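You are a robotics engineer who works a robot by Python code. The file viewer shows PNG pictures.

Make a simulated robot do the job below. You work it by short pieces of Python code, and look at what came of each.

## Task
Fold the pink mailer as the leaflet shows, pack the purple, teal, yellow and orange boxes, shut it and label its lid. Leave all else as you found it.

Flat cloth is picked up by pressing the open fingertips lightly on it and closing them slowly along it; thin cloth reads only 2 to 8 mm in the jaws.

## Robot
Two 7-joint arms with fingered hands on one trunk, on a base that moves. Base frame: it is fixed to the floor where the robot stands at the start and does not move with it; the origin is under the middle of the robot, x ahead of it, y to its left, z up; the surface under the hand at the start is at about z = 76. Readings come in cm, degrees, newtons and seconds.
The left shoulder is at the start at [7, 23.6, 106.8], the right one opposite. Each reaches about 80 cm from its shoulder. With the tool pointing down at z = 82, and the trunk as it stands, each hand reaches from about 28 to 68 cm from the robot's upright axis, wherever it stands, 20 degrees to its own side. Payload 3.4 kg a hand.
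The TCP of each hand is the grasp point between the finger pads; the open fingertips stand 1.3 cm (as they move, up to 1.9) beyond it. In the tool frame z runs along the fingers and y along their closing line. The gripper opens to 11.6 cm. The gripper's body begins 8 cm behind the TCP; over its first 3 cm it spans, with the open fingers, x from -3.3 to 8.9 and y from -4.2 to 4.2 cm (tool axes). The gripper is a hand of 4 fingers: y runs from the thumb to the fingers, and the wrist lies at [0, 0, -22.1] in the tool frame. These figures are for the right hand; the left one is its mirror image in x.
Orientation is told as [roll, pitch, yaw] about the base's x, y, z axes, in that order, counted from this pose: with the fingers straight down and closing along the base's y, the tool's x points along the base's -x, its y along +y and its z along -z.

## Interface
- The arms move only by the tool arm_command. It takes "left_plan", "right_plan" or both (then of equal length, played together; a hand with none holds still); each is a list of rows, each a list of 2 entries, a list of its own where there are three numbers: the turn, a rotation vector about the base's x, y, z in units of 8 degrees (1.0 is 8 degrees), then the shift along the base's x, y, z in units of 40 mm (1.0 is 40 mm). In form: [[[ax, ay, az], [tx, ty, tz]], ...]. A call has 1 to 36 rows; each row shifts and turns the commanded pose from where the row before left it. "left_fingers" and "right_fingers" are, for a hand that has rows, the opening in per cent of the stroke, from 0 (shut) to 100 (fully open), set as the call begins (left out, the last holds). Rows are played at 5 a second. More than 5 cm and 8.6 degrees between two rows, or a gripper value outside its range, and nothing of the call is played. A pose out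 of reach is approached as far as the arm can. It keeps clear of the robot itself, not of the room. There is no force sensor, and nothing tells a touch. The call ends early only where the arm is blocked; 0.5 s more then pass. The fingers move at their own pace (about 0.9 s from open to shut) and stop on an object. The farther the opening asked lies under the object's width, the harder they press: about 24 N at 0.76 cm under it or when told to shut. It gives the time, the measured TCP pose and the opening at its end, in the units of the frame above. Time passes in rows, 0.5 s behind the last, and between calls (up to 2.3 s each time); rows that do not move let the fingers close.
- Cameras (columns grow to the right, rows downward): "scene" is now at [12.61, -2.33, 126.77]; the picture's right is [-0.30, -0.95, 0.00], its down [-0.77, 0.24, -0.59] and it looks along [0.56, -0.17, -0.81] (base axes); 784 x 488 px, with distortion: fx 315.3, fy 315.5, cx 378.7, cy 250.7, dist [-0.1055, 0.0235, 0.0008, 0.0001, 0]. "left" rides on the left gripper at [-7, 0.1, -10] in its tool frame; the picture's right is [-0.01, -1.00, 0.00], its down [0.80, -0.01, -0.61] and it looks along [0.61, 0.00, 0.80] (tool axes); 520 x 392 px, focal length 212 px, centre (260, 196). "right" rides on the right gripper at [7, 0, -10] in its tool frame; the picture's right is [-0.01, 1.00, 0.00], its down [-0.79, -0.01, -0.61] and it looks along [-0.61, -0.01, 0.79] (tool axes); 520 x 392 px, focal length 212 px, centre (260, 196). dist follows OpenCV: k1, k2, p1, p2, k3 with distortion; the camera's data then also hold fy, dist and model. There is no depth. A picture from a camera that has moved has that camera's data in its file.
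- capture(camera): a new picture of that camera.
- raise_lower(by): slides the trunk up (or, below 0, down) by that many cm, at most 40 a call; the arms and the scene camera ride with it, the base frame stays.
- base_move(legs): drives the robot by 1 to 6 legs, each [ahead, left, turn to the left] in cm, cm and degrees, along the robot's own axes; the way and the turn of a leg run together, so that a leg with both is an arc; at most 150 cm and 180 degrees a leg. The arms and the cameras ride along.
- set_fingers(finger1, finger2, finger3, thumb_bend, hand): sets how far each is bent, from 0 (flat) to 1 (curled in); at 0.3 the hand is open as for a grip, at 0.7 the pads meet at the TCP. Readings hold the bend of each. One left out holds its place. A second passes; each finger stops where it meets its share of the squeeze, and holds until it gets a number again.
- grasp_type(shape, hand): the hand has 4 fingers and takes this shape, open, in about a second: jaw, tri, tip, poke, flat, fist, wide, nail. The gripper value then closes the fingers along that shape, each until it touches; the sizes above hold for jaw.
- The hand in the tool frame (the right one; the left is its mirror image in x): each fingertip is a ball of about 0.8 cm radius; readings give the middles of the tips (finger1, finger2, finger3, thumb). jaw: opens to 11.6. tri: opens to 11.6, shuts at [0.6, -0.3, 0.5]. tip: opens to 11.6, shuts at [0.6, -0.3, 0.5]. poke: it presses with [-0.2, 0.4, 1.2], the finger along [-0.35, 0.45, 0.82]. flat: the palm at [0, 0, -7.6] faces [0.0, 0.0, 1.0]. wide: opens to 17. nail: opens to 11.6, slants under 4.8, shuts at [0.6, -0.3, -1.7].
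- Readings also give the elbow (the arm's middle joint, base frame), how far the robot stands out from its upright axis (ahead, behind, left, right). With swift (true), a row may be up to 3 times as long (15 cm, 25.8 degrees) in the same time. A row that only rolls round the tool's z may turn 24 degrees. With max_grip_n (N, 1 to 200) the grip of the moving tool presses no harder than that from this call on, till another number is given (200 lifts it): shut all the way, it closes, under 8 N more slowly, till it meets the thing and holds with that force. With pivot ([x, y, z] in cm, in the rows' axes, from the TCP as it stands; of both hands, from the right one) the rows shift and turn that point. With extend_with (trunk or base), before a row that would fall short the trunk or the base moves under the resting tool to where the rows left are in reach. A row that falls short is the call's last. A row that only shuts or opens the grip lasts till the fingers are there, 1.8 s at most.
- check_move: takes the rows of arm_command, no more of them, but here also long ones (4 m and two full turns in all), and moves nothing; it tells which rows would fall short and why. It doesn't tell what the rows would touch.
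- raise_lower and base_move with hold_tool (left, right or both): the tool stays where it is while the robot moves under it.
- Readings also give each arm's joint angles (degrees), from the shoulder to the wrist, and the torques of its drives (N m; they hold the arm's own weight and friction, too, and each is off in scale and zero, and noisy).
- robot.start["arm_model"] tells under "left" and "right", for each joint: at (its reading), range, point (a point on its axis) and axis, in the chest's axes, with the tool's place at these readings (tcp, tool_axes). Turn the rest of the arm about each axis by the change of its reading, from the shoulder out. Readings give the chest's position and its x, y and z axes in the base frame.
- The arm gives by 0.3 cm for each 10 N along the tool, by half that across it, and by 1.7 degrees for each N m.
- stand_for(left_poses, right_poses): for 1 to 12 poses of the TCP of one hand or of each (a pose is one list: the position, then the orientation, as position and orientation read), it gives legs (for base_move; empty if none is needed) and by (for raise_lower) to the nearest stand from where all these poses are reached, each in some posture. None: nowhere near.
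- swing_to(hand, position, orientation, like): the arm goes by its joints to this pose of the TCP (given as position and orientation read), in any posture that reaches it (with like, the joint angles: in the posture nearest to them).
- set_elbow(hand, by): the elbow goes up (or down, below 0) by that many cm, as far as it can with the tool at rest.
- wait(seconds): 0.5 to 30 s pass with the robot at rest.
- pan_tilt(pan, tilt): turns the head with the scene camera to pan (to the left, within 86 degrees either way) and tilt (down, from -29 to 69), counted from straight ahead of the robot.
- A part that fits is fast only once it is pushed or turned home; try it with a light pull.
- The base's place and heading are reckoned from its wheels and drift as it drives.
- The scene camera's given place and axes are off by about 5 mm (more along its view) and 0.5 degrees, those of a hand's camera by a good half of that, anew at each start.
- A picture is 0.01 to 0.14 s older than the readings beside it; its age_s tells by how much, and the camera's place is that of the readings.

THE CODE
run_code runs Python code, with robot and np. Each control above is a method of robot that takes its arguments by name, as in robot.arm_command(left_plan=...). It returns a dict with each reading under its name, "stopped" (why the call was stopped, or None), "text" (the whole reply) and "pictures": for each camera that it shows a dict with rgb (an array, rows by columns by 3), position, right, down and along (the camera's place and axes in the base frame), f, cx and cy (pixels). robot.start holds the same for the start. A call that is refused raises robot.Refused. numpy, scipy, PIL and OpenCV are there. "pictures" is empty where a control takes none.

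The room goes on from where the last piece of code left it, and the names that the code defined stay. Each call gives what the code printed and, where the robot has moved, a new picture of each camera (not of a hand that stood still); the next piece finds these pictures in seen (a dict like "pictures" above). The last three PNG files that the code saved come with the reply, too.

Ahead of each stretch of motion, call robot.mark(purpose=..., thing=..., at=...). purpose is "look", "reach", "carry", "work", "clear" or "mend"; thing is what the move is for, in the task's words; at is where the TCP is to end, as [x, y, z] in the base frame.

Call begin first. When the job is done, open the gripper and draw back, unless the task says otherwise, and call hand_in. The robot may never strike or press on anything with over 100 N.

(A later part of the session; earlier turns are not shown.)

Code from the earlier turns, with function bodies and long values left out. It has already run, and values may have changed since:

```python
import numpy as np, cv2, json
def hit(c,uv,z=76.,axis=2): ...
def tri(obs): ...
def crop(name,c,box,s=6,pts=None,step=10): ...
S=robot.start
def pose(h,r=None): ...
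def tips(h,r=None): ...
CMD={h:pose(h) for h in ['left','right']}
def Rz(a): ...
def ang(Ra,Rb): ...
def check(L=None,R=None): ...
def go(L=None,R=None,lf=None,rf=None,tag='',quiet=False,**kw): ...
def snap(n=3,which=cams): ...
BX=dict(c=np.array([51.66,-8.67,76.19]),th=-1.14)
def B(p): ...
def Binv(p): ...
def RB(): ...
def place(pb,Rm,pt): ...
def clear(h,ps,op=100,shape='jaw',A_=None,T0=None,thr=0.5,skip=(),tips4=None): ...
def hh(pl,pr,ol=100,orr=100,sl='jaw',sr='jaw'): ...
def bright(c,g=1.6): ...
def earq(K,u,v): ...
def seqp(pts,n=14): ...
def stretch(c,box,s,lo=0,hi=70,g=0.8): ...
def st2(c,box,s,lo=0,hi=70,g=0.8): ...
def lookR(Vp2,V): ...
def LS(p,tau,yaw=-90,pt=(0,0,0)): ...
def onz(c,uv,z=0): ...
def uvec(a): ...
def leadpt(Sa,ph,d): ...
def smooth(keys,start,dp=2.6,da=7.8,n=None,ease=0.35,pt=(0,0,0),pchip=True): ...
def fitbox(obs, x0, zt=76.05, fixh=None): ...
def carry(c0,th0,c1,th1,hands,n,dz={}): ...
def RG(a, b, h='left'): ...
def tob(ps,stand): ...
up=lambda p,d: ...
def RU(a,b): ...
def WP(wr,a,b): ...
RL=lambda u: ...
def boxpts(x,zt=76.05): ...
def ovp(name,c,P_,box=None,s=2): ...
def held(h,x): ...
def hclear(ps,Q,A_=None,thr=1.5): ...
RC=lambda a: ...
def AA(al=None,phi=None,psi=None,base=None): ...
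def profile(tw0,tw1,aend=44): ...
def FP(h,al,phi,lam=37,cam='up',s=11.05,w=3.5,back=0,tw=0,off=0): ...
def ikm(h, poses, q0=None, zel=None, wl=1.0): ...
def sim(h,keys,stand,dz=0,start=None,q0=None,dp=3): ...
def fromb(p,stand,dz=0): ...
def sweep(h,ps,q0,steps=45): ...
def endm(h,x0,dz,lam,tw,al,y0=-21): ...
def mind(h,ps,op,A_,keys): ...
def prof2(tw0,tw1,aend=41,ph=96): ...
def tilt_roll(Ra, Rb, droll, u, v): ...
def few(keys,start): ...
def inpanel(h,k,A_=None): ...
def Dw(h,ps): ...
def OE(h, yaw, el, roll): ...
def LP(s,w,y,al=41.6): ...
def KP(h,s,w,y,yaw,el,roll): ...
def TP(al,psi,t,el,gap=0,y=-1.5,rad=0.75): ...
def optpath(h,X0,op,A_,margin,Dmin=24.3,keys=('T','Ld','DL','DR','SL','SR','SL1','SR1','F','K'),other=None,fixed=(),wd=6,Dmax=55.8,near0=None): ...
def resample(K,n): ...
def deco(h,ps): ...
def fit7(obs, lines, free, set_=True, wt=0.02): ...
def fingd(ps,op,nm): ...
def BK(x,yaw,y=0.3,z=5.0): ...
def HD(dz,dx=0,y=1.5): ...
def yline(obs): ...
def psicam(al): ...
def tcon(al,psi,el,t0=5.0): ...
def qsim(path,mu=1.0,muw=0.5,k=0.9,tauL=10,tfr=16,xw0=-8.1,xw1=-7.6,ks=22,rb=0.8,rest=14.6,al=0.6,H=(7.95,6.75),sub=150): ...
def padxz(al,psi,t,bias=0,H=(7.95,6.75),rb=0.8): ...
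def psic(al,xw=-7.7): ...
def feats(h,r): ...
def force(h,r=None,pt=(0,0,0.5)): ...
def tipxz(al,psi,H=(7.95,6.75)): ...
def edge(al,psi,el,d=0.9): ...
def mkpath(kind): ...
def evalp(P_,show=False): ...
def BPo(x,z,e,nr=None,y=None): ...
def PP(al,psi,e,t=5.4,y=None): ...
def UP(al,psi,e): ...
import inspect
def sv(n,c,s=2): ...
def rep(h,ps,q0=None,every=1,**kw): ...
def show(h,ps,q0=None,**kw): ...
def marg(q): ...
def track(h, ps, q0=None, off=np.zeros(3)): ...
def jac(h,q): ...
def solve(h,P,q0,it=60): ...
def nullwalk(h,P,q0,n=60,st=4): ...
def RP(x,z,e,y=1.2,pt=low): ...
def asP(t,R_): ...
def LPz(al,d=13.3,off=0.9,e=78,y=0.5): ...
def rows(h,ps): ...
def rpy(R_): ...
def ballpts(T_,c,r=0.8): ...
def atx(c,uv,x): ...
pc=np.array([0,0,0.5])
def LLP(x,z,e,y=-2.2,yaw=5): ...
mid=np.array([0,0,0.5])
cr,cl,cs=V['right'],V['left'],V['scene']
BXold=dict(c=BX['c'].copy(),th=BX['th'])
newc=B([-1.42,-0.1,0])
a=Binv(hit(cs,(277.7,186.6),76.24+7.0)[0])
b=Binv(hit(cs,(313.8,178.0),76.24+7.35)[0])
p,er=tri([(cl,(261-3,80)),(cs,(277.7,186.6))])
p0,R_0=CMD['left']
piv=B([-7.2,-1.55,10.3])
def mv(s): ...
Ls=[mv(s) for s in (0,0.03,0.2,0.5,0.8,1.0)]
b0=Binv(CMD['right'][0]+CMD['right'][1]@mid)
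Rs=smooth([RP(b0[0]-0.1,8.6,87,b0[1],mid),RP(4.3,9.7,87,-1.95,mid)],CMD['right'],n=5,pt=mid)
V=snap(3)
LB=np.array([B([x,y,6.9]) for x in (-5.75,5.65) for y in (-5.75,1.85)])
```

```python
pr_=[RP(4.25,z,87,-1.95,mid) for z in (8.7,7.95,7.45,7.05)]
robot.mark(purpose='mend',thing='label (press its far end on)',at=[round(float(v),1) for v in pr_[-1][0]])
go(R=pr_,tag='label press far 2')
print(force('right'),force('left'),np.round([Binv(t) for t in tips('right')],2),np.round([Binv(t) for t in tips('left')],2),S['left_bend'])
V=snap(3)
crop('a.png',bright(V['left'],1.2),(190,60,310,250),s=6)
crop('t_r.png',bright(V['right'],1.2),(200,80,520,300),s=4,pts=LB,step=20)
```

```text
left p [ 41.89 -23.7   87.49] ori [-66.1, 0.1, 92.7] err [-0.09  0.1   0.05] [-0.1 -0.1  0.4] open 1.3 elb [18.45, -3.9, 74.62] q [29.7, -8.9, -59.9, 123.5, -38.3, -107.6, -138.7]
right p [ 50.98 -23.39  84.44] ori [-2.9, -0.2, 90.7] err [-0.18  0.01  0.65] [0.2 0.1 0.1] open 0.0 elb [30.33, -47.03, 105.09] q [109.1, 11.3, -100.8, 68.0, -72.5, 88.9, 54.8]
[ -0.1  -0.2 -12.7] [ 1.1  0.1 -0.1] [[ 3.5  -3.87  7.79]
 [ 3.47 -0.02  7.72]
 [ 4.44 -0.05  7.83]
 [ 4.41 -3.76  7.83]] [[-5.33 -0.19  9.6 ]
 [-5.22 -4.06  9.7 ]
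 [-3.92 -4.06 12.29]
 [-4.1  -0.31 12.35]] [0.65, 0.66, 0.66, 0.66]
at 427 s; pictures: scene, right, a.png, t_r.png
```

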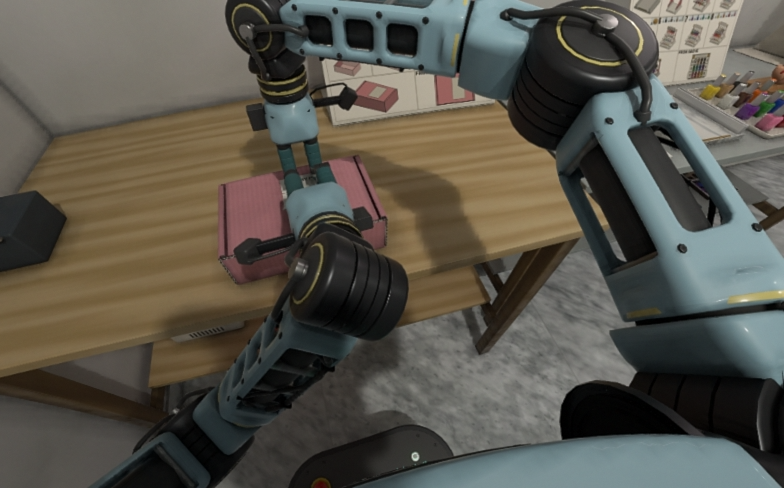

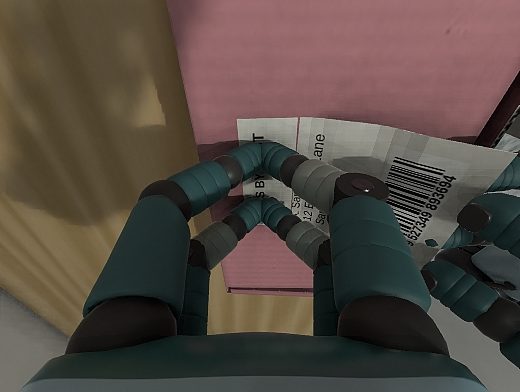

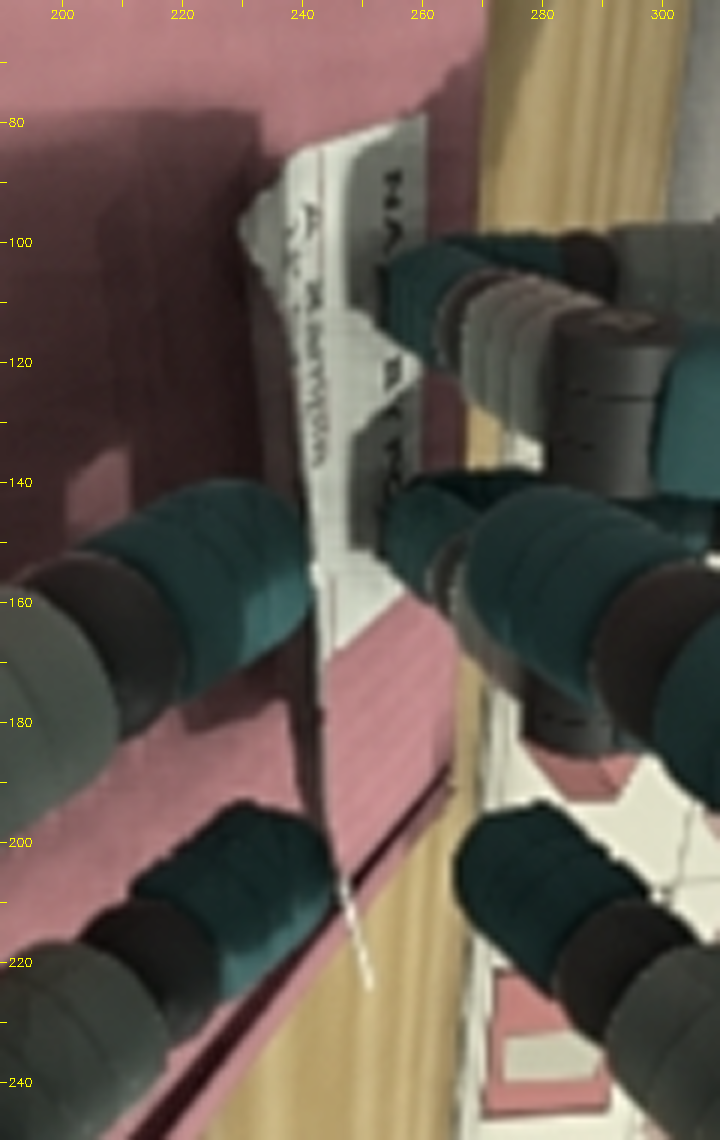

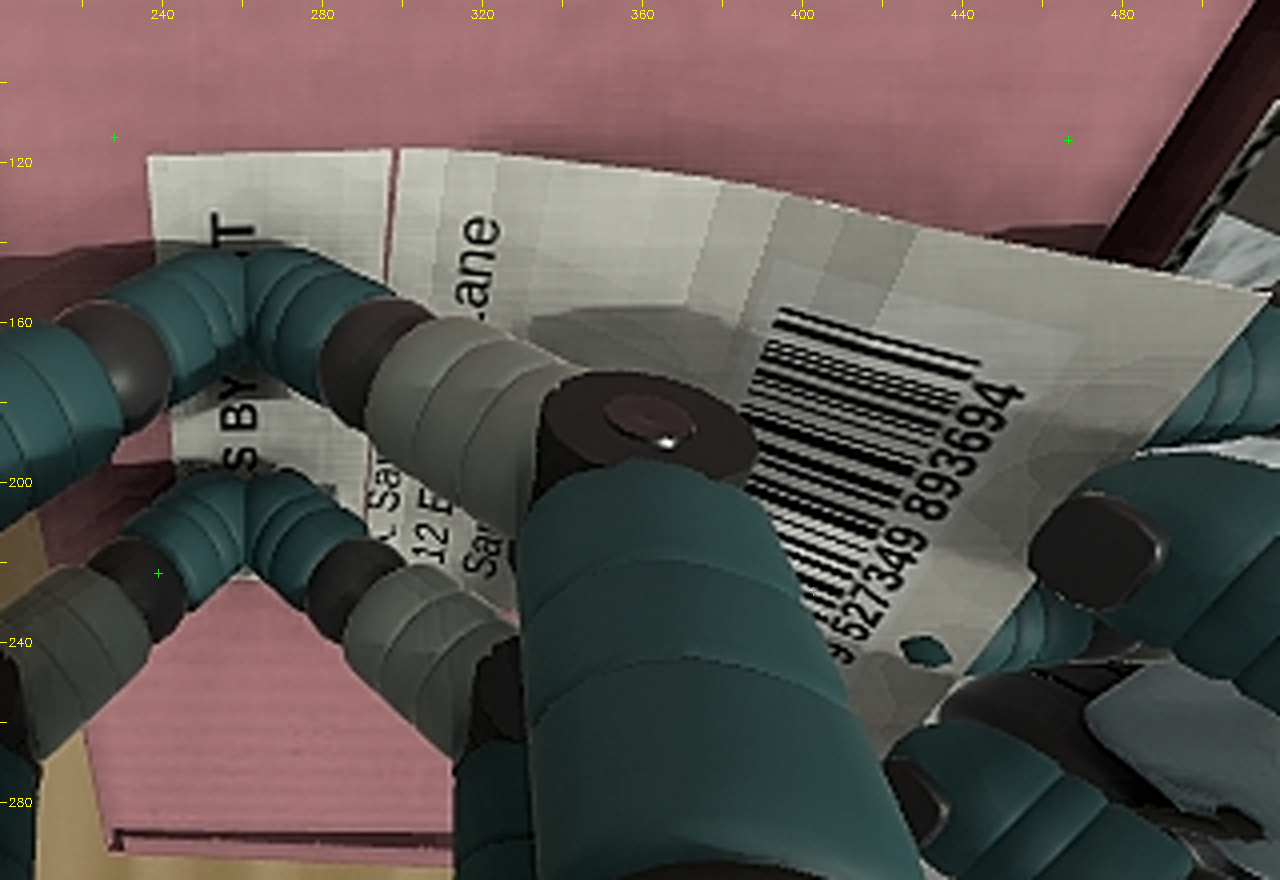

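```python
P=CMD['left']
print(clear('left',P,32,thr=2),hh(P,pose('right'),32,0))
robot.mark(purpose='mend',thing='label (free it from the left fingers)',at=[round(float(v),1) for v in P[0]])
go(L=[P,P],lf=32,tag='label open wider')
print(force('right'),force('left'),np.round([Binv(t) for t in tips('left')],2),S['left_bend'])
V=snap(3)
crop('a.png',bright(V['left'],1.2),(160,60,310,250),s=6)
crop('t_r.png',bright(V['right'],1.2),(200,80,520,300),s=4,pts=LB,step=20)
```

```text
F/f1mid^1.2 F/f2mid^1.1 Ld/f1mid_1.0 Ld/f1tip_0.9 Ld/f2mid_1.0 Ld/f2tip_0.9 T/f1mid^1.1 T/f1tip^1.6 T/f2mid^1.1 T/f2tip^1.7 f3tip-f1prox 2.0
left p [ 41.93 -23.73  87.49] ori [-66.1, 0.1, 92.7] err [-0.05  0.07  0.05] [-0.1 -0.1  0.4] open 3.61 elb [18.68, -3.88, 74.53] q [29.8, -9.0, -59.8, 123.3, -38.3, -107.6, -138.7]
right p [ 50.99 -23.39  84.44] ori [-2.9, -0.2, 90.7] err [-0.17  0.01  0.65] [0.2 0.1 0.1] open 0.0 elb [30.33, -47.03, 105.09] q [109.1, 11.2, -100.8, 67.8, -72.5, 89.0, 54.7]
[  0.6  -0.2 -13.1] [ 0.1 -0.1  0.2] [[-5.59 -0.28  8.59]
 [-5.64 -4.04  8.73]
 [-3.45 -4.04 13.45]
 [-3.54 -0.37 13.4 ]] [0.57, 0.57, 0.58, 0.58]
at 429 s; pictures: scene, left, a.png, t_r.png
```

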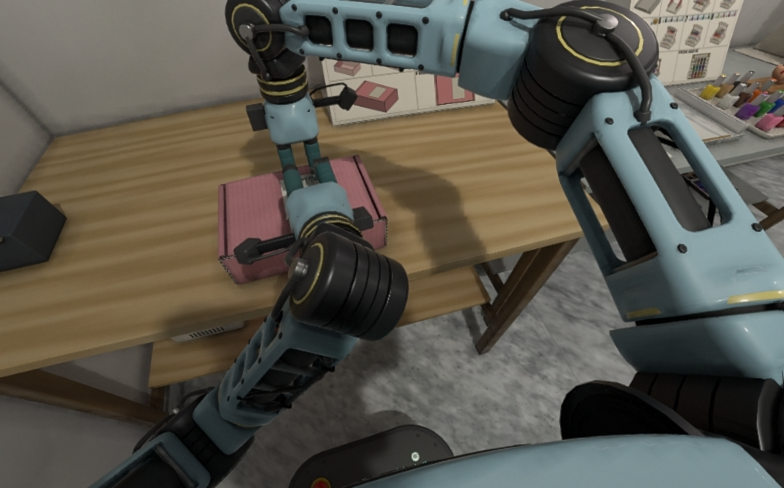

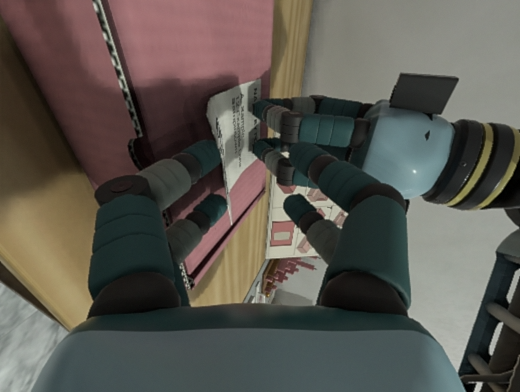

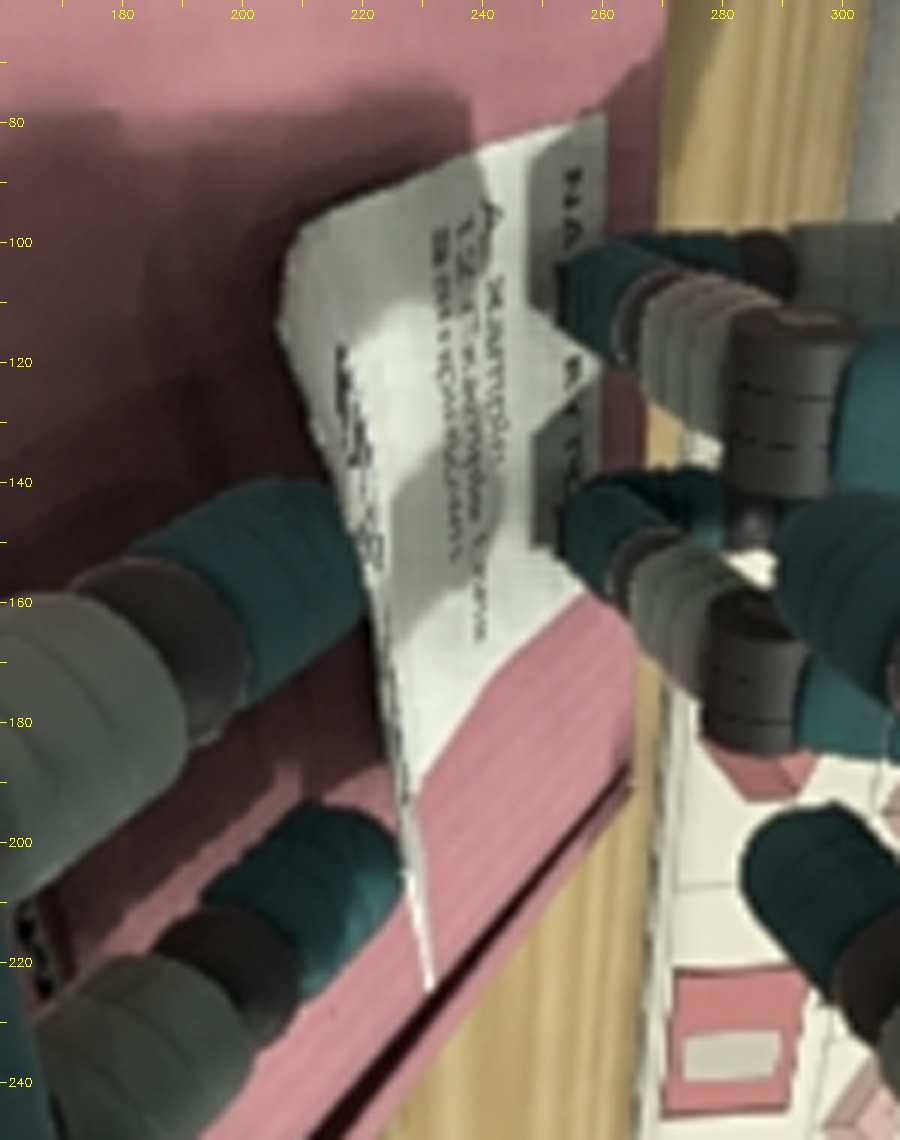

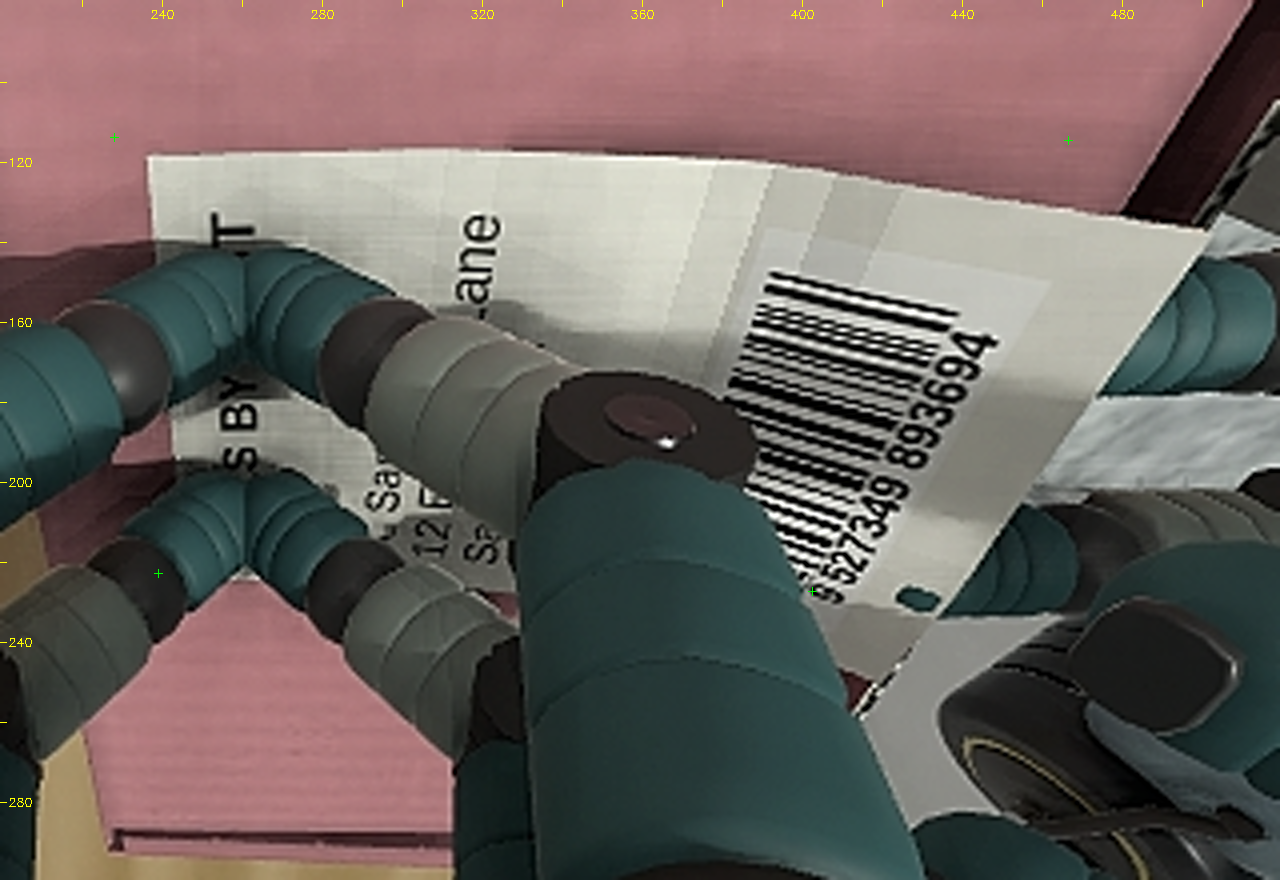

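```python
pl,Rl=pose('left'); t4=(tips('left')-pl)@Rl; print(np.round(t4,2))
lb=np.array([0,2.62,0.5])
def LB_(x,z,e,y=-2.2,yaw=1.7): return place([x,y,z],OE('left',yaw,e,-90),lb)
print(np.round(Binv(CMD['left'][0]+CMD['left'][1]@lb),2),ang(CMD['left'][1],OE('left',1.7,24,-90)))
for e,z,x in ((24,8.66,-5.6),(30,8.2,-5.8),(34,8.05,-6.0),(34,8.05,-7.0),(38,8.0,-6.5)):
    P=LB_(x,z,e); print(e,z,x,clear('left',P,32,thr=0.9),hh(P,pose('right'),32,0))
check(L=[LB_(-5.8,8.2,29),LB_(-6.0,8.05,34),LB_(-7.0,8.05,34),LB_(-8.0,8.3,34)])
```

```text
[[-1.92  2.64  0.61]
 [ 1.83  2.59  0.38]
 [ 1.92 -2.61  0.47]
 [-1.75 -2.59  0.53]]
[-5.57 -2.27  8.61] 0.05000000000000052
24 8.66 -5.6  f3tip-f1prox 2.1
30 8.2 -5.8 F/f2mid^0.9 Ld/f1mid_0.6 Ld/f1tip_0.5 Ld/f2mid_0.6 Ld/f2tip_0.5 T/f1mid_0.8 T/f2mid^0.8 f3tip-f1prox 1.8
34 8.05 -6.0 F/f2mid^0.8 Ld/f1mid_0.5 Ld/f1tip_0.4 Ld/f2mid_0.5 Ld/f2tip_0.4 T/f1mid^0.7 T/f1tip^0.9 T/f2mid^0.7 f3tip-f1prox 1.7
34 8.05 -7.0 F/f1mid^0.8 F/f2mid^0.7 F/f2tip^0.8 Ld/f1mid_0.6 Ld/f1tip_0.4 Ld/f2mid_0.6 Ld/f2tip_0.4 T/f1mid_0.7 T/f1tip^0.5 T/f2mid_0.7 T/f2tip^0.5 f3tip-f1prox 2.7
38 8.0 -6.5 F/f2mid^0.8 Ld/f1mid_0.5 Ld/f1tip_0.3 Ld/f2mid_0.5 Ld/f2tip_0.3 T/f1mid_0.6 T/f1tip^0.6 T/f2mid^0.6 T/f2tip^0.6 f3tip-f1prox 1.9
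left hand would fall short: row 3, 4 (row 3: the arm would meet the robot's body; short by 0.9 cm and 0.0 degrees; another posture of the arm reaches the last pose; with extend_with the robot looks for a place from which the rows are in reach)
left fingertips at the last pose, as now bent (base frame): [[38.8, -21.9, 84.5], [38.9, -25.7, 84.6], [41.9, -25.5, 88.8], [41.7, -21.8, 88.8]]
at 429 s; pictures: scene
```

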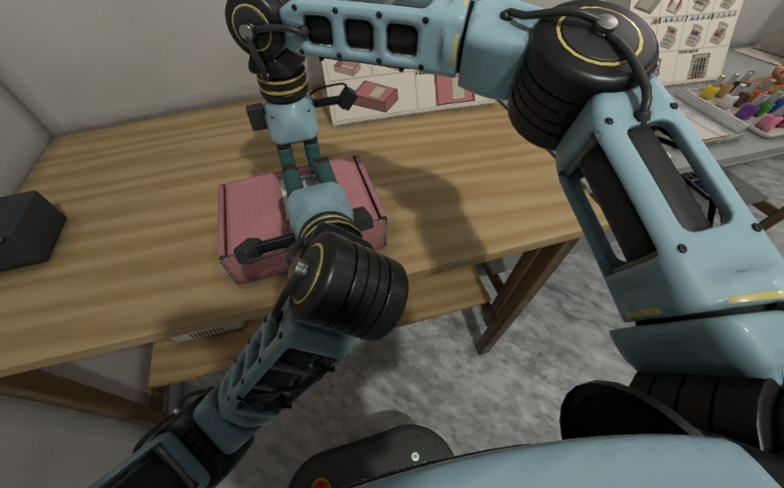

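```python
f1p=np.array([-1.9,2.62,0.5])
b1=Binv(CMD['left'][0]+CMD['left'][1]@f1p); print(np.round(b1,2))
def F1(x,z,e,yaw,y=b1[1]): return place([x,y,z],OE('left',yaw,e,-90),f1p)
for e,yw in ((36,-12),(44,-18)):
    seq=[F1(-5.7,8.45,24+(e-24)*0.33,1.7+(yw-1.7)*0.4),F1(-5.8,8.25,24+(e-24)*0.66,1.7+(yw-1.7)*0.75),F1(-6.0,8.05,e,yw),F1(-7,8.05,e,yw),F1(-8.5,8.6,e,yw)]
    check(L=seq)
    print([(clear('left',P,32,thr=0.5),hh(P,pose('right'),32,0)) for P in seq])
```

```text
[-5.63 -0.37  8.61]
every row is in reach
left fingertips at the last pose, as now bent (base frame): [[38.4, -22.0, 84.8], [37.6, -25.7, 84.9], [40.6, -26.3, 89.1], [41.4, -22.7, 89.0]]
[('', 'thtip-f2prox 1.9'), ('', 'thtip-f2prox 1.8'), ('Ld/f1tip_0.4 Ld/f2tip_0.4', 'thtip-f2prox 1.8'), ('F/f2tip^0.5 Ld/f1tip_0.4 Ld/f2tip_0.5 T/f1tip^0.5', 'thtip-f2prox 2.7'), ('', 'thtip-f2prox 4.2')]
every row is in reach
left fingertips at the last pose, as now bent (base frame): [[38.4, -22.0, 84.8], [37.2, -25.6, 84.9], [40.7, -26.7, 88.6], [41.8, -23.1, 88.6]]
[('', 'thtip-f2prox 1.7'), ('', 'thtip-f2prox 1.5'), ('Ld/f1tip_0.4 Ld/f2tip_0.4 T/f2tip^0.5', 'thtip-f2prox 1.5'), ('F/f2tip_0.5 Ld/f1tip_0.4 T/f1tip^0.5', 'thtip-f2prox 2.4'), ('', 'thtip-f2prox 3.9')]
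at 429 s; pictures: scene
```

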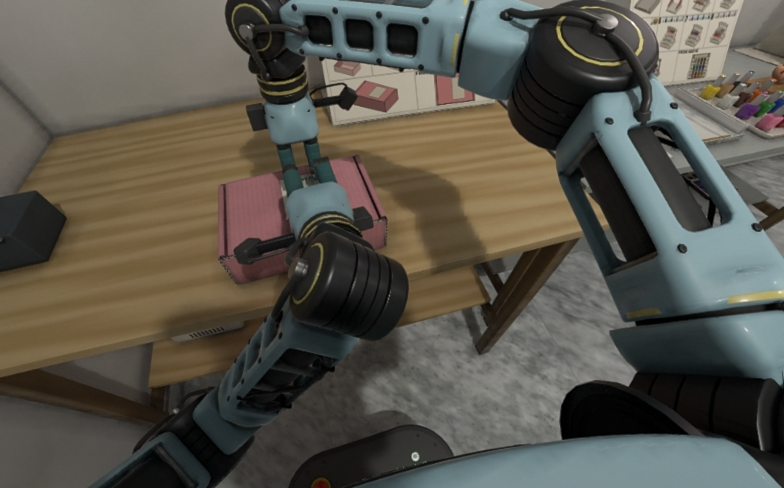

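```python
seq=[F1(-5.68,8.5,28,-3,-0.34),F1(-5.75,8.35,33,-8.5,-0.31),F1(-5.85,8.2,38.5,-13.5,-0.28),F1(-6.0,8.1,44,-18,-0.24),F1(-6.25,8.08,44,-18,-0.24),F1(-6.5,8.08,44,-18,-0.24),F1(-6.7,8.08,44,-18,-0.24)]
pin=[RP(4.3,z,87,-1.95,mid) for z in (6.8,6.55,6.45)]
check(L=seq,R=pin)
robot.mark(purpose='mend',thing='label (peel the left finger off it)',at=[round(float(v),1) for v in seq[-1][0]])
go(L=seq,R=pin,tag='peel 1')
print(force('right'),force('left'),np.round([Binv(t) for t in tips('left')],2),np.round([Binv(t) for t in tips('right')],2),S['left_bend'])
V=snap(3)
crop('a.png',bright(V['left'],1.2),(160,60,330,250),s=6)
crop('t_r.png',bright(V['right'],1.2),(160,60,520,300),s=3,pts=LB,step=20)
```

```text
every row is in reach
left fingertips at the last pose, as now bent (base frame): [[40.2, -21.8, 84.3], [39.0, -25.4, 84.4], [42.5, -26.5, 88.0], [43.6, -23.0, 88.0]]
right fingertips at the last pose, as now bent (base frame): [[50.6, -25.3, 82.8], [50.6, -21.5, 82.8], [51.5, -21.5, 82.8], [51.5, -25.2, 82.8]]
left p [ 40.95 -24.04  86.61] ori [-46.1, 0.1, 72.6] err [-0.09  0.02  0.06] [-0.1 -0.1 -0. ] open 3.63 elb [26.27, 2.8, 81.04] q [51.0, 4.5, -52.6, 125.9, 17.0, -114.8, -130.8]
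right p [ 50.97 -23.4   84.42] ori [-2.9, -0.4, 90.6] err [-0.24 -0.    1.23] [ 0.4  0.1 -0. ] open 0.0 elb [30.39, -46.79, 104.89] q [109.0, 11.2, -100.7, 67.4, -72.5, 89.0, 54.4]
[  2.9   0.4 -26.3] [ 0.9 -0.3  0.3] [[-6.82 -0.2   8.18]
 [-8.01 -3.75  8.24]
 [-4.54 -4.97 11.93]
 [-3.3  -1.46 11.96]] [[ 3.48 -3.88  7.77]
 [ 3.46 -0.03  7.7 ]
 [ 4.44 -0.06  7.81]
 [ 4.39 -3.77  7.8 ]] [0.57, 0.57, 0.57, 0.57]
at 432 s; pictures: scene, left, a.png, t_r.png
```

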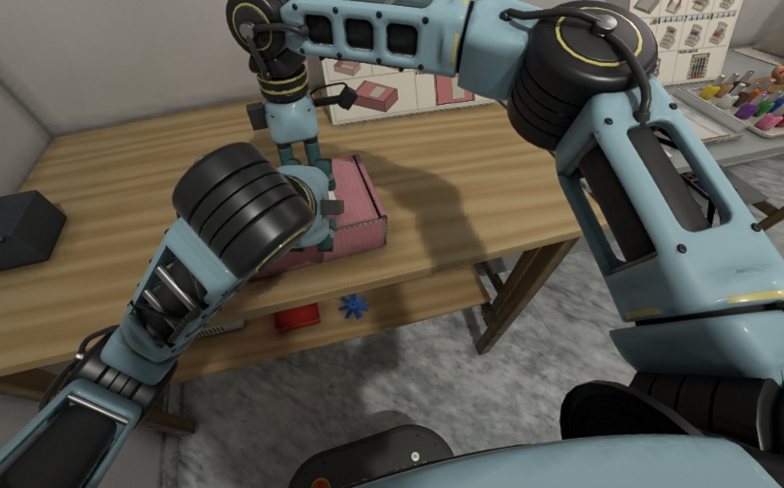

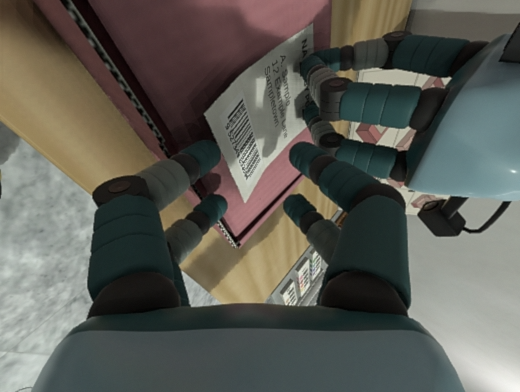

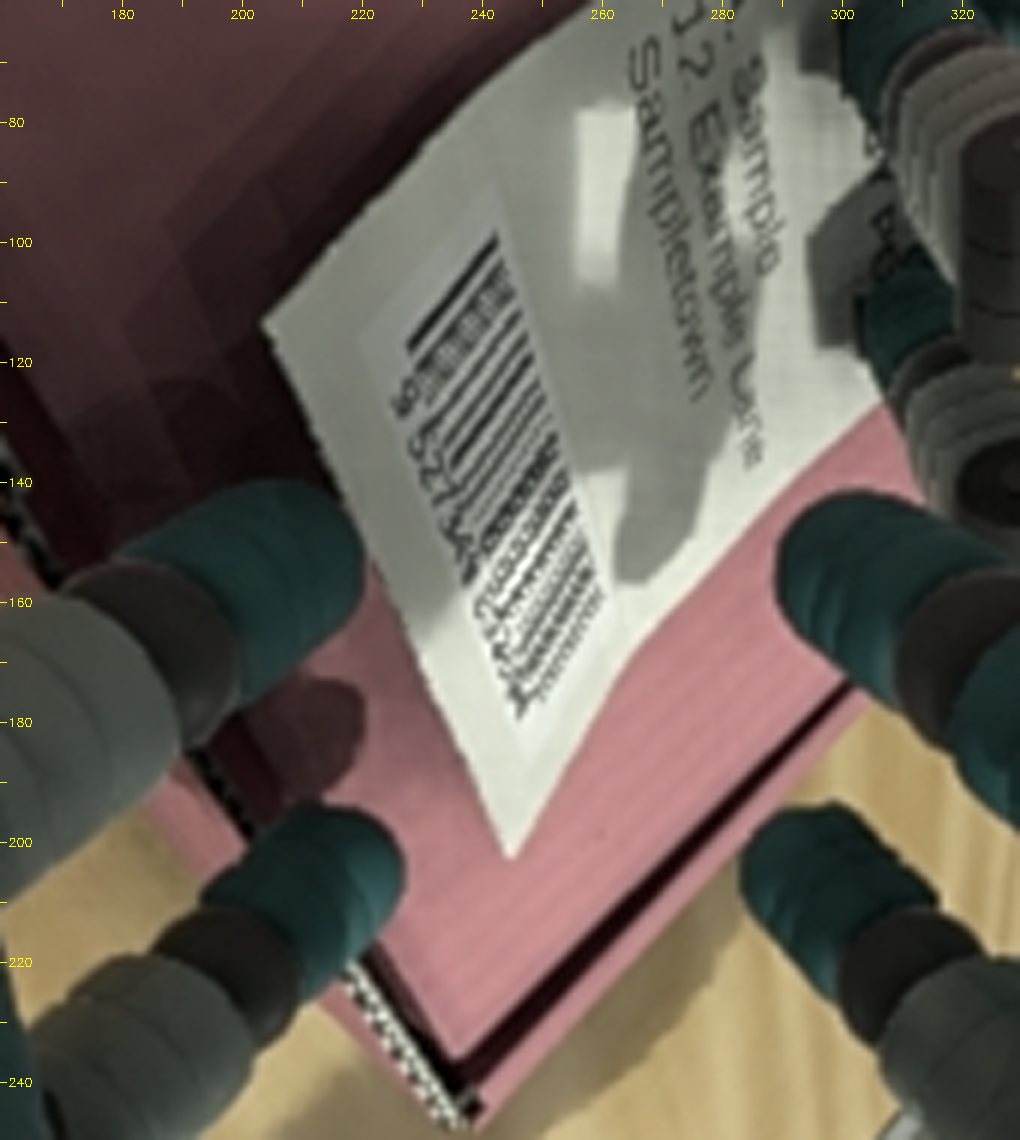

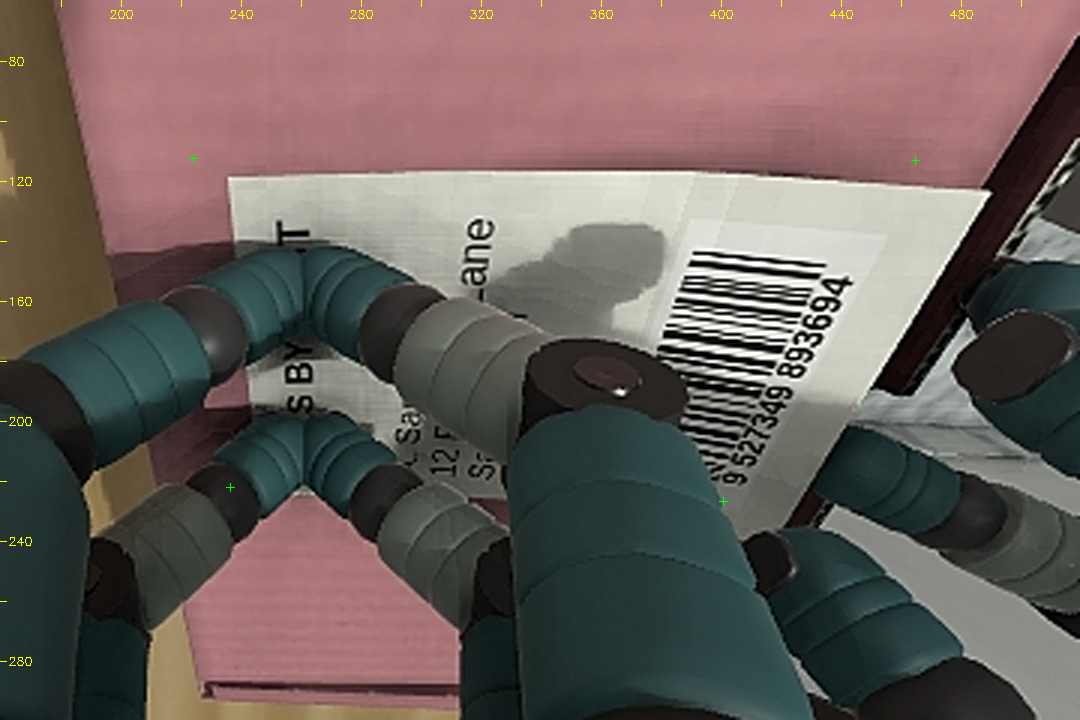

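```python
seq=[F1(-7.2,8.15,44,-18,-0.24),F1(-7.9,8.45,43,-18,-0.1),F1(-8.6,9.2,42,-18,0.4)]
check(L=seq); print([clear('left',P,32,thr=0.5) for P in seq])
robot.mark(purpose='clear',thing='label',at=[round(float(v),1) for v in seq[-1][0]])
go(L=seq,tag='left off label')
print(force('right'),force('left'))
V=snap(3)
crop('a.png',bright(V['left'],1.2),(160,40,350,250),s=5)
crop('t_r.png',bright(V['right'],1.2),(160,60,520,300),s=3,pts=LB,step=20)
```

```text
every row is in reach
left fingertips at the last pose, as now bent (base frame): [[38.2, -21.2, 85.3], [37.1, -24.8, 85.5], [40.5, -25.9, 89.3], [41.6, -22.3, 89.4]]
['Ld/f1tip_0.5', '', '']
left p [ 38.93 -23.26  87.78] ori [-48.0, 0.0, 72.7] err [-0.13  0.16  0.06] [-0.   0.   0.1] open 3.63 elb [28.13, 5.22, 83.98] q [58.7, 9.8, -57.3, 130.8, 24.9, -115.3, -120.5]
right p [ 50.97 -23.4   84.42] ori [-2.9, -0.4, 90.6] err [-0.24 -0.    1.23] [ 0.4  0.1 -0. ] open 0.0 elb [30.54, -46.66, 104.96] q [108.9, 11.2, -100.8, 67.5, -72.5, 88.9, 54.5]
[  2.8   0.6 -26.5] [ 0.2 -0.1  0.8]
at 433 s; pictures: scene, left, a.png, t_r.png
```

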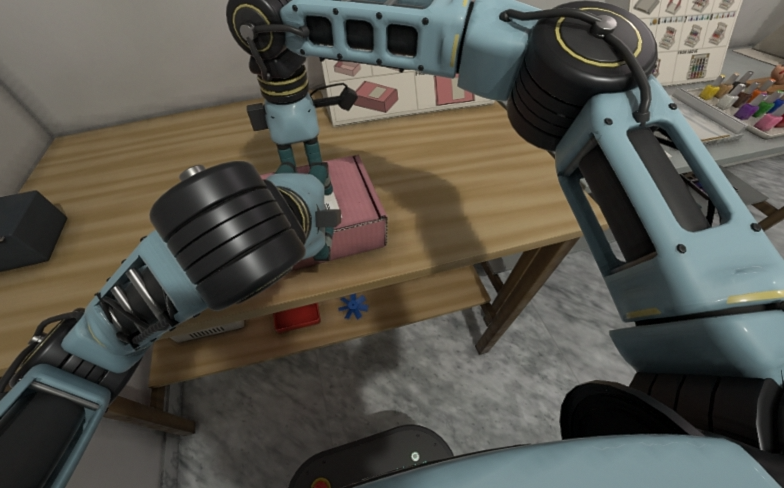

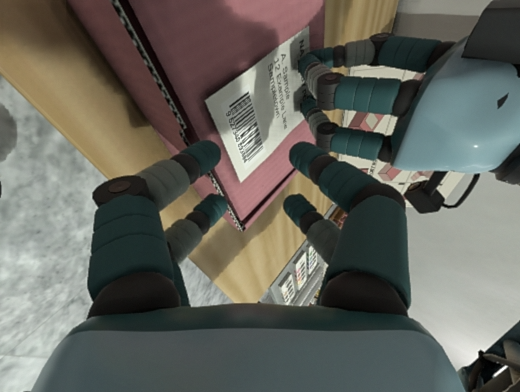

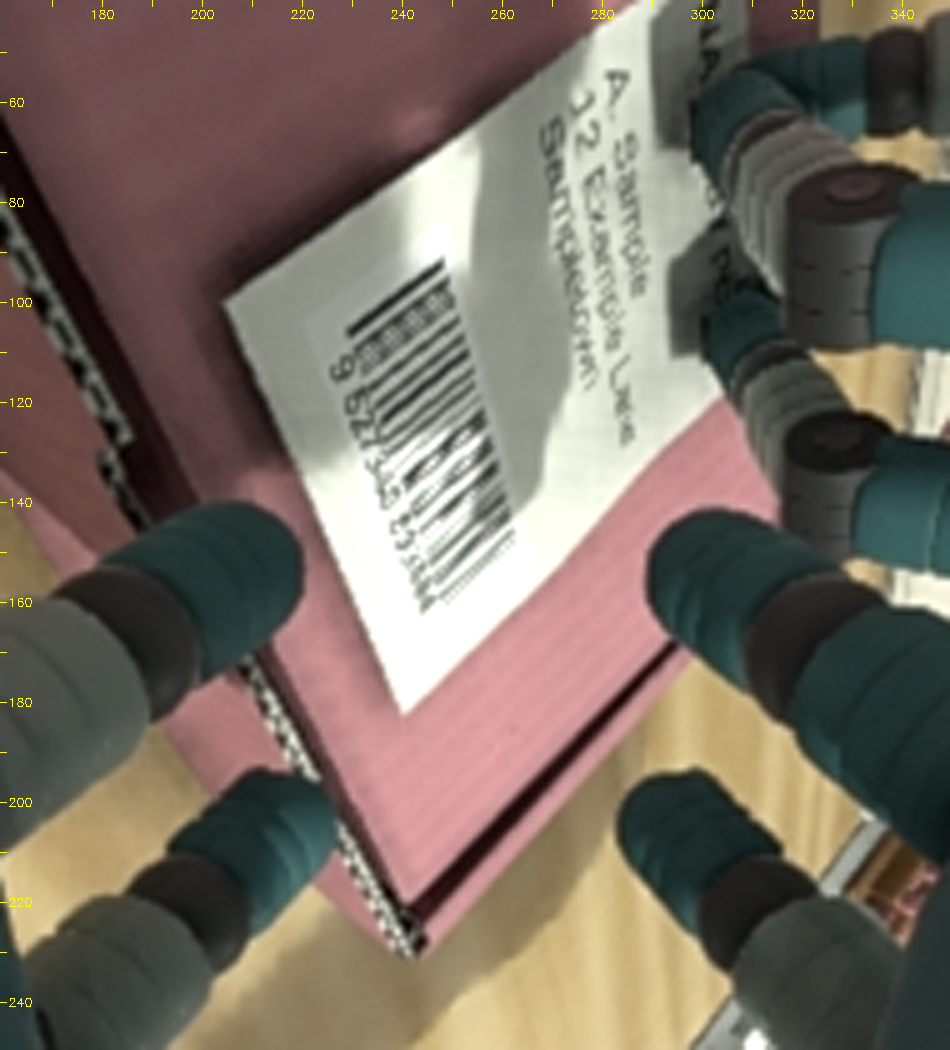

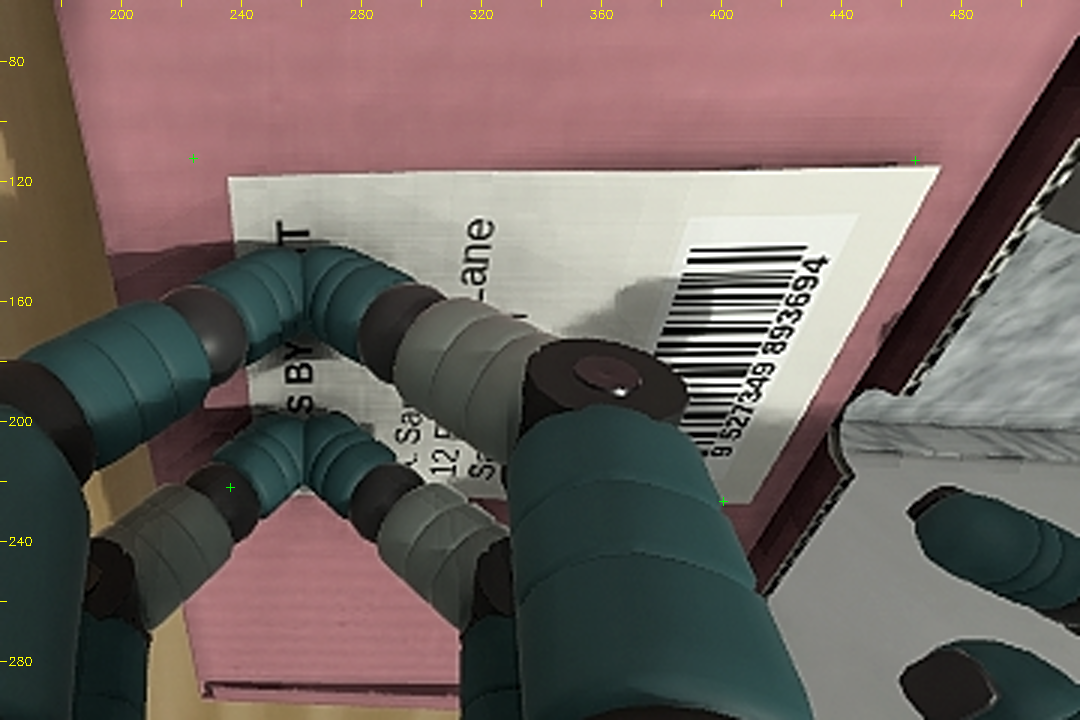

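```python
cr=V['right']
for nm,uv in dict(back1=(179.3,62),back2=(198,150),back3=(226.5,292),front1=(519,72),front2=(444,190),FR=(235.7,118.7),NR=(473,114.7),NL=(409.5,227)).items():
    print(nm,np.round(Binv(hit(cr,uv,76.24+(7.05 if nm[0]=='N' else 6.85))[0]),2))
p0,R_0=CMD['left']
away=smooth([(p0+[0.2,6,2.5],OE('left',-18,42,-90)),(np.array([45.5,-1,95.5]),OE('left',-22,42,-90))],CMD['left'],n=9)
Rs=[RP(x,z,e,-1.85,mid) for x,z,e in ((4.25,7.2,87),(4.15,8.2,87),(3.6,8.9,87.5),(2.4,9.2,88),(1.0,9.2,88.5),(-0.1,8.9,89),(-0.45,8.2,89.2),(-0.45,7.55,89.2),(-0.45,7.15,89.2))]
print([hh(a,b,32,0) for a,b in zip(away,Rs)],[clear('left',P,32,thr=1) for P in away])
check(L=away,R=Rs)
```

```text
back1 [ 7.4  -7.87  6.85]
back2 [ 7.38 -3.68  6.85]
back3 [ 7.47 11.88  6.85]
front1 [-7.04 -7.42  6.85]
front2 [-7.08 -1.28  6.85]
FR [ 5.1  -5.42  6.85]
NR [-6.03 -5.72  7.05]
NL [-6.2   1.71  7.05]
['thtip-f2prox 4.1', 'thtip-f2prox 4.7', 'f3tip-f2prox 4.8', 'f3tip-f2prox 5.2', 'f3tip-block 6.4', 'f3tip-block 7.5', 'f3tip-block 9.8', 'f3tip-block 12.1', 'f3tip-block 13.5'] ['', '', '', '', '', '', '', '', '']
every row is in reach
left fingertips at the last pose, as now bent (base frame): [[44.8, 1.3, 93.1], [43.4, -2.2, 93.3], [46.7, -3.5, 97.1], [48.2, -0.1, 97.1]]
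right fingertips at the last pose, as now bent (base frame): [[45.8, -25.3, 83.5], [45.8, -21.5, 83.5], [46.7, -21.5, 83.5], [46.7, -25.2, 83.5]]
at 433 s; pictures: scene
```

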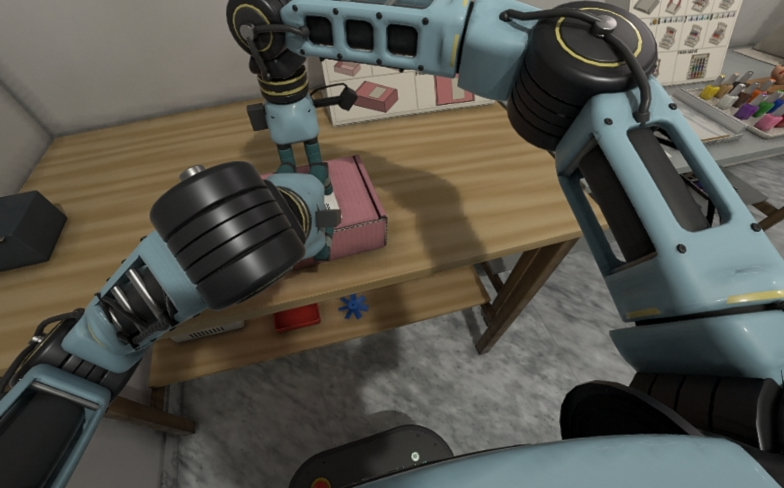

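```python
robot.mark(purpose='clear',thing='label',at=[round(float(v),1) for v in away[-1][0]])
Rs1=smooth([RP(4.2,8.0,87,-1.9,mid),RP(3.0,9.1,87.5,-1.85,mid)],CMD['right'],n=6,pt=mid)
go(L=away,R=Rs1,tag='left away, right lift')
print(force('right'),force('left'))
V=snap(3)
crop('a.png',V['scene'],(205,140,405,295),s=5)
crop('t_r.png',bright(V['right'],1.2),(140,40,520,300),s=3,pts=LB,step=20)
```

```text
left p [45.42 -1.01 95.38] ori [-47.9, 0.0, 68.9] err [-0.08 -0.01 -0.12] [0.  0.1 0.3] open 3.66 elb [17.41, 26.3, 92.65] q [63.9, 62.6, -31.3, 130.8, 73.2, -86.6, -144.0]
right p [ 49.91 -23.33  85.99] ori [-2.4, -0.3, 90.7] err [-0.   -0.02  0.15] [0.3 0.1 0.1] open 0.0 elb [29.8, -47.44, 106.04] q [110.9, 12.6, -99.8, 70.9, -71.2, 90.6, 56.6]
[ 0.  -0.   0.8] [-0.3  0.4  0.7]
at 436 s; pictures: scene, right, left, a.png, t_r.png
```

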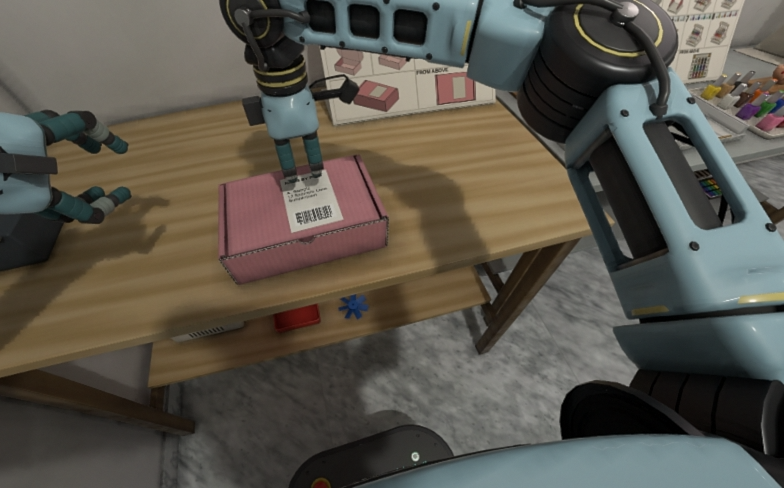

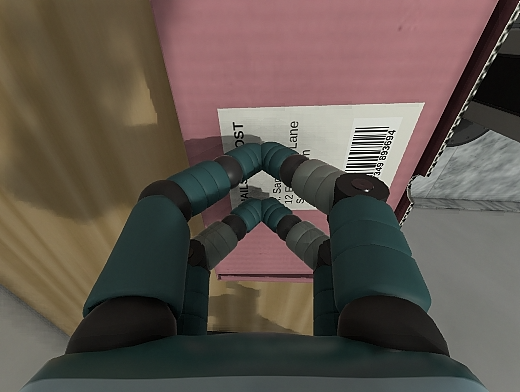

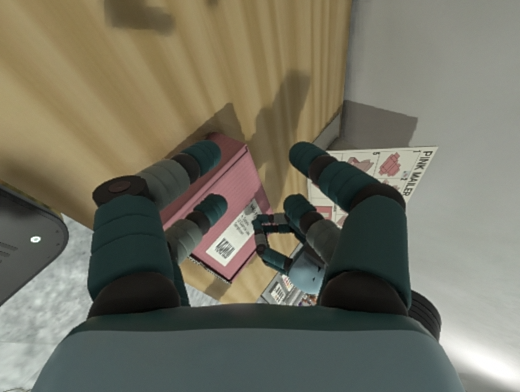

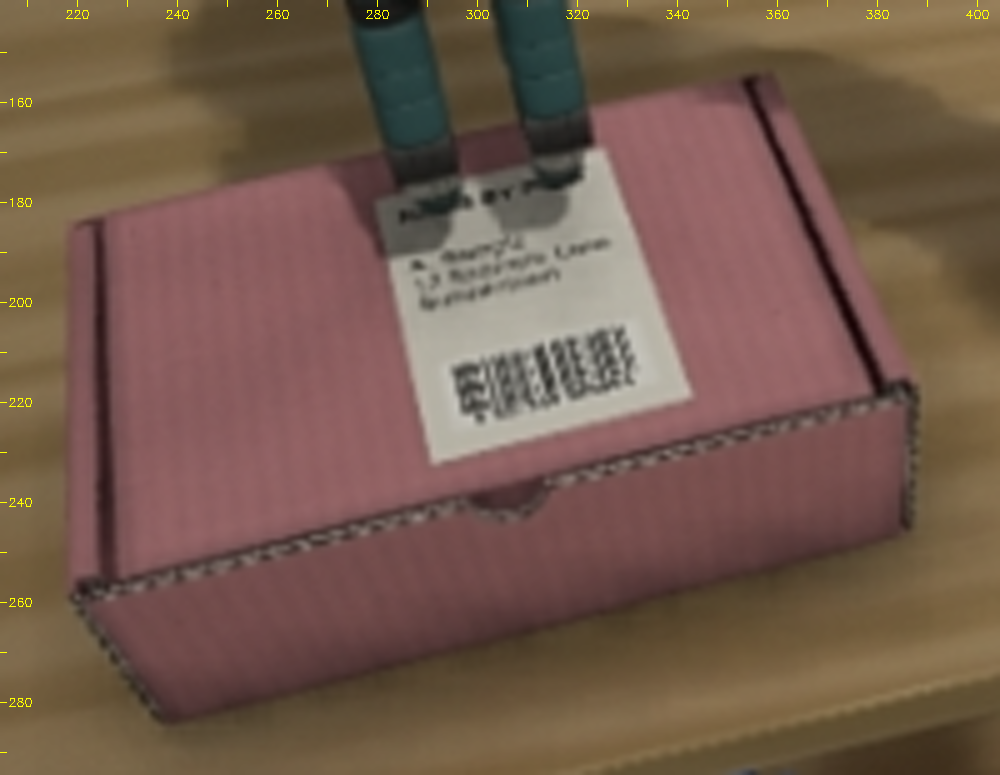

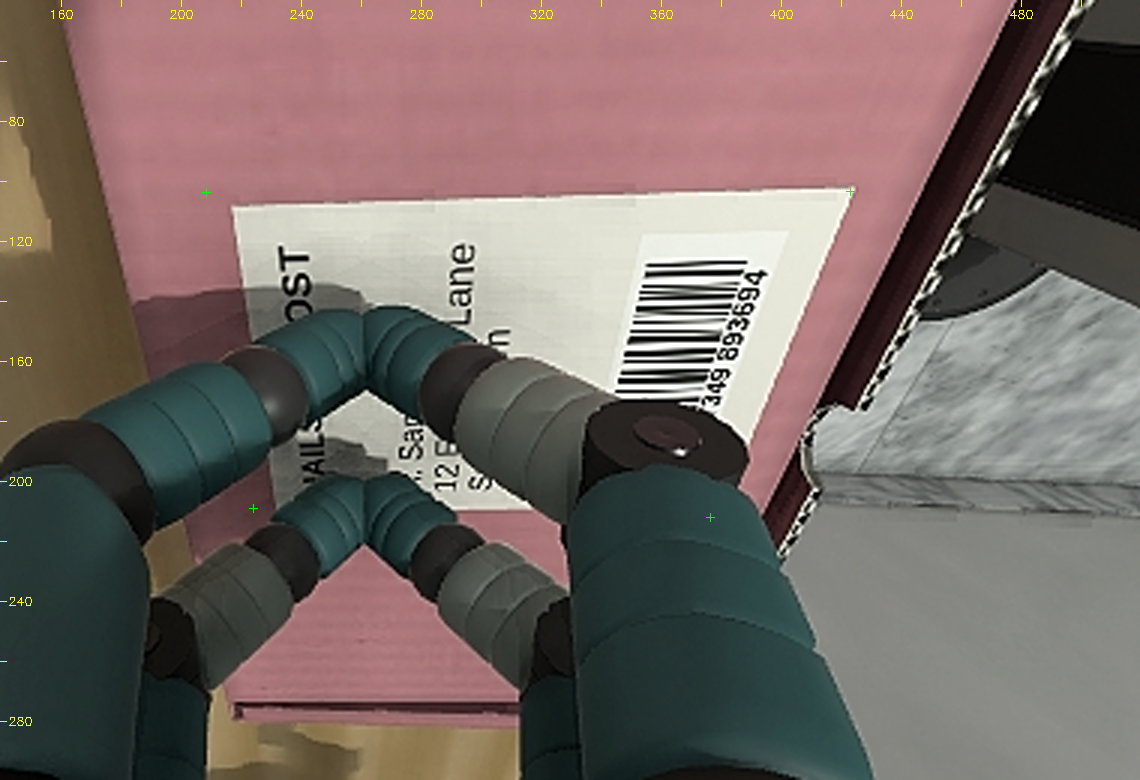

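```python
Rs=[RP(x,z,e,-1.8,mid) for x,z,e in ((2.0,9.15,88),(0.7,9.0,88.6),(-0.2,8.5,89.1),(-0.35,7.8,89.2),(-0.35,7.35,89.2),(-0.35,7.1,89.2))]
robot.mark(purpose='work',thing='label (press it on)',at=[round(float(v),1) for v in Rs[-1][0]])
go(R=Rs,tag='label press mid')
print(force('right'),np.round([Binv(t) for t in tips('right')],2))
V=snap(3)
crop('t_r.png',bright(V['right'],1.2),(100,40,480,300),s=3,pts=LB,step=20)
```

```text
left p [45.35 -0.95 95.5 ] ori [-47.9, 0.0, 68.9] err [-0.15  0.05  0.  ] [0.  0.1 0.3] open 3.66 elb [17.69, 26.7, 92.88] q [63.9, 62.5, -31.4, 130.8, 73.1, -86.6, -144.0]
right p [ 46.55 -23.28  84.26] ori [-1.0, -0.1, 90.7] err [-0.03  0.02  0.42] [ 0.1 -0.2  0.1] open 0.0 elb [29.67, -49.12, 105.97] q [110.6, 16.5, -99.8, 81.0, -70.9, 88.9, 62.6]
[ -1.9   0.6 -12.3] [[-0.94 -3.71  7.64]
 [-0.98  0.14  7.55]
 [ 0.    0.11  7.63]
 [-0.03 -3.6   7.64]]
at 438 s; pictures: scene, right, t_r.png
```

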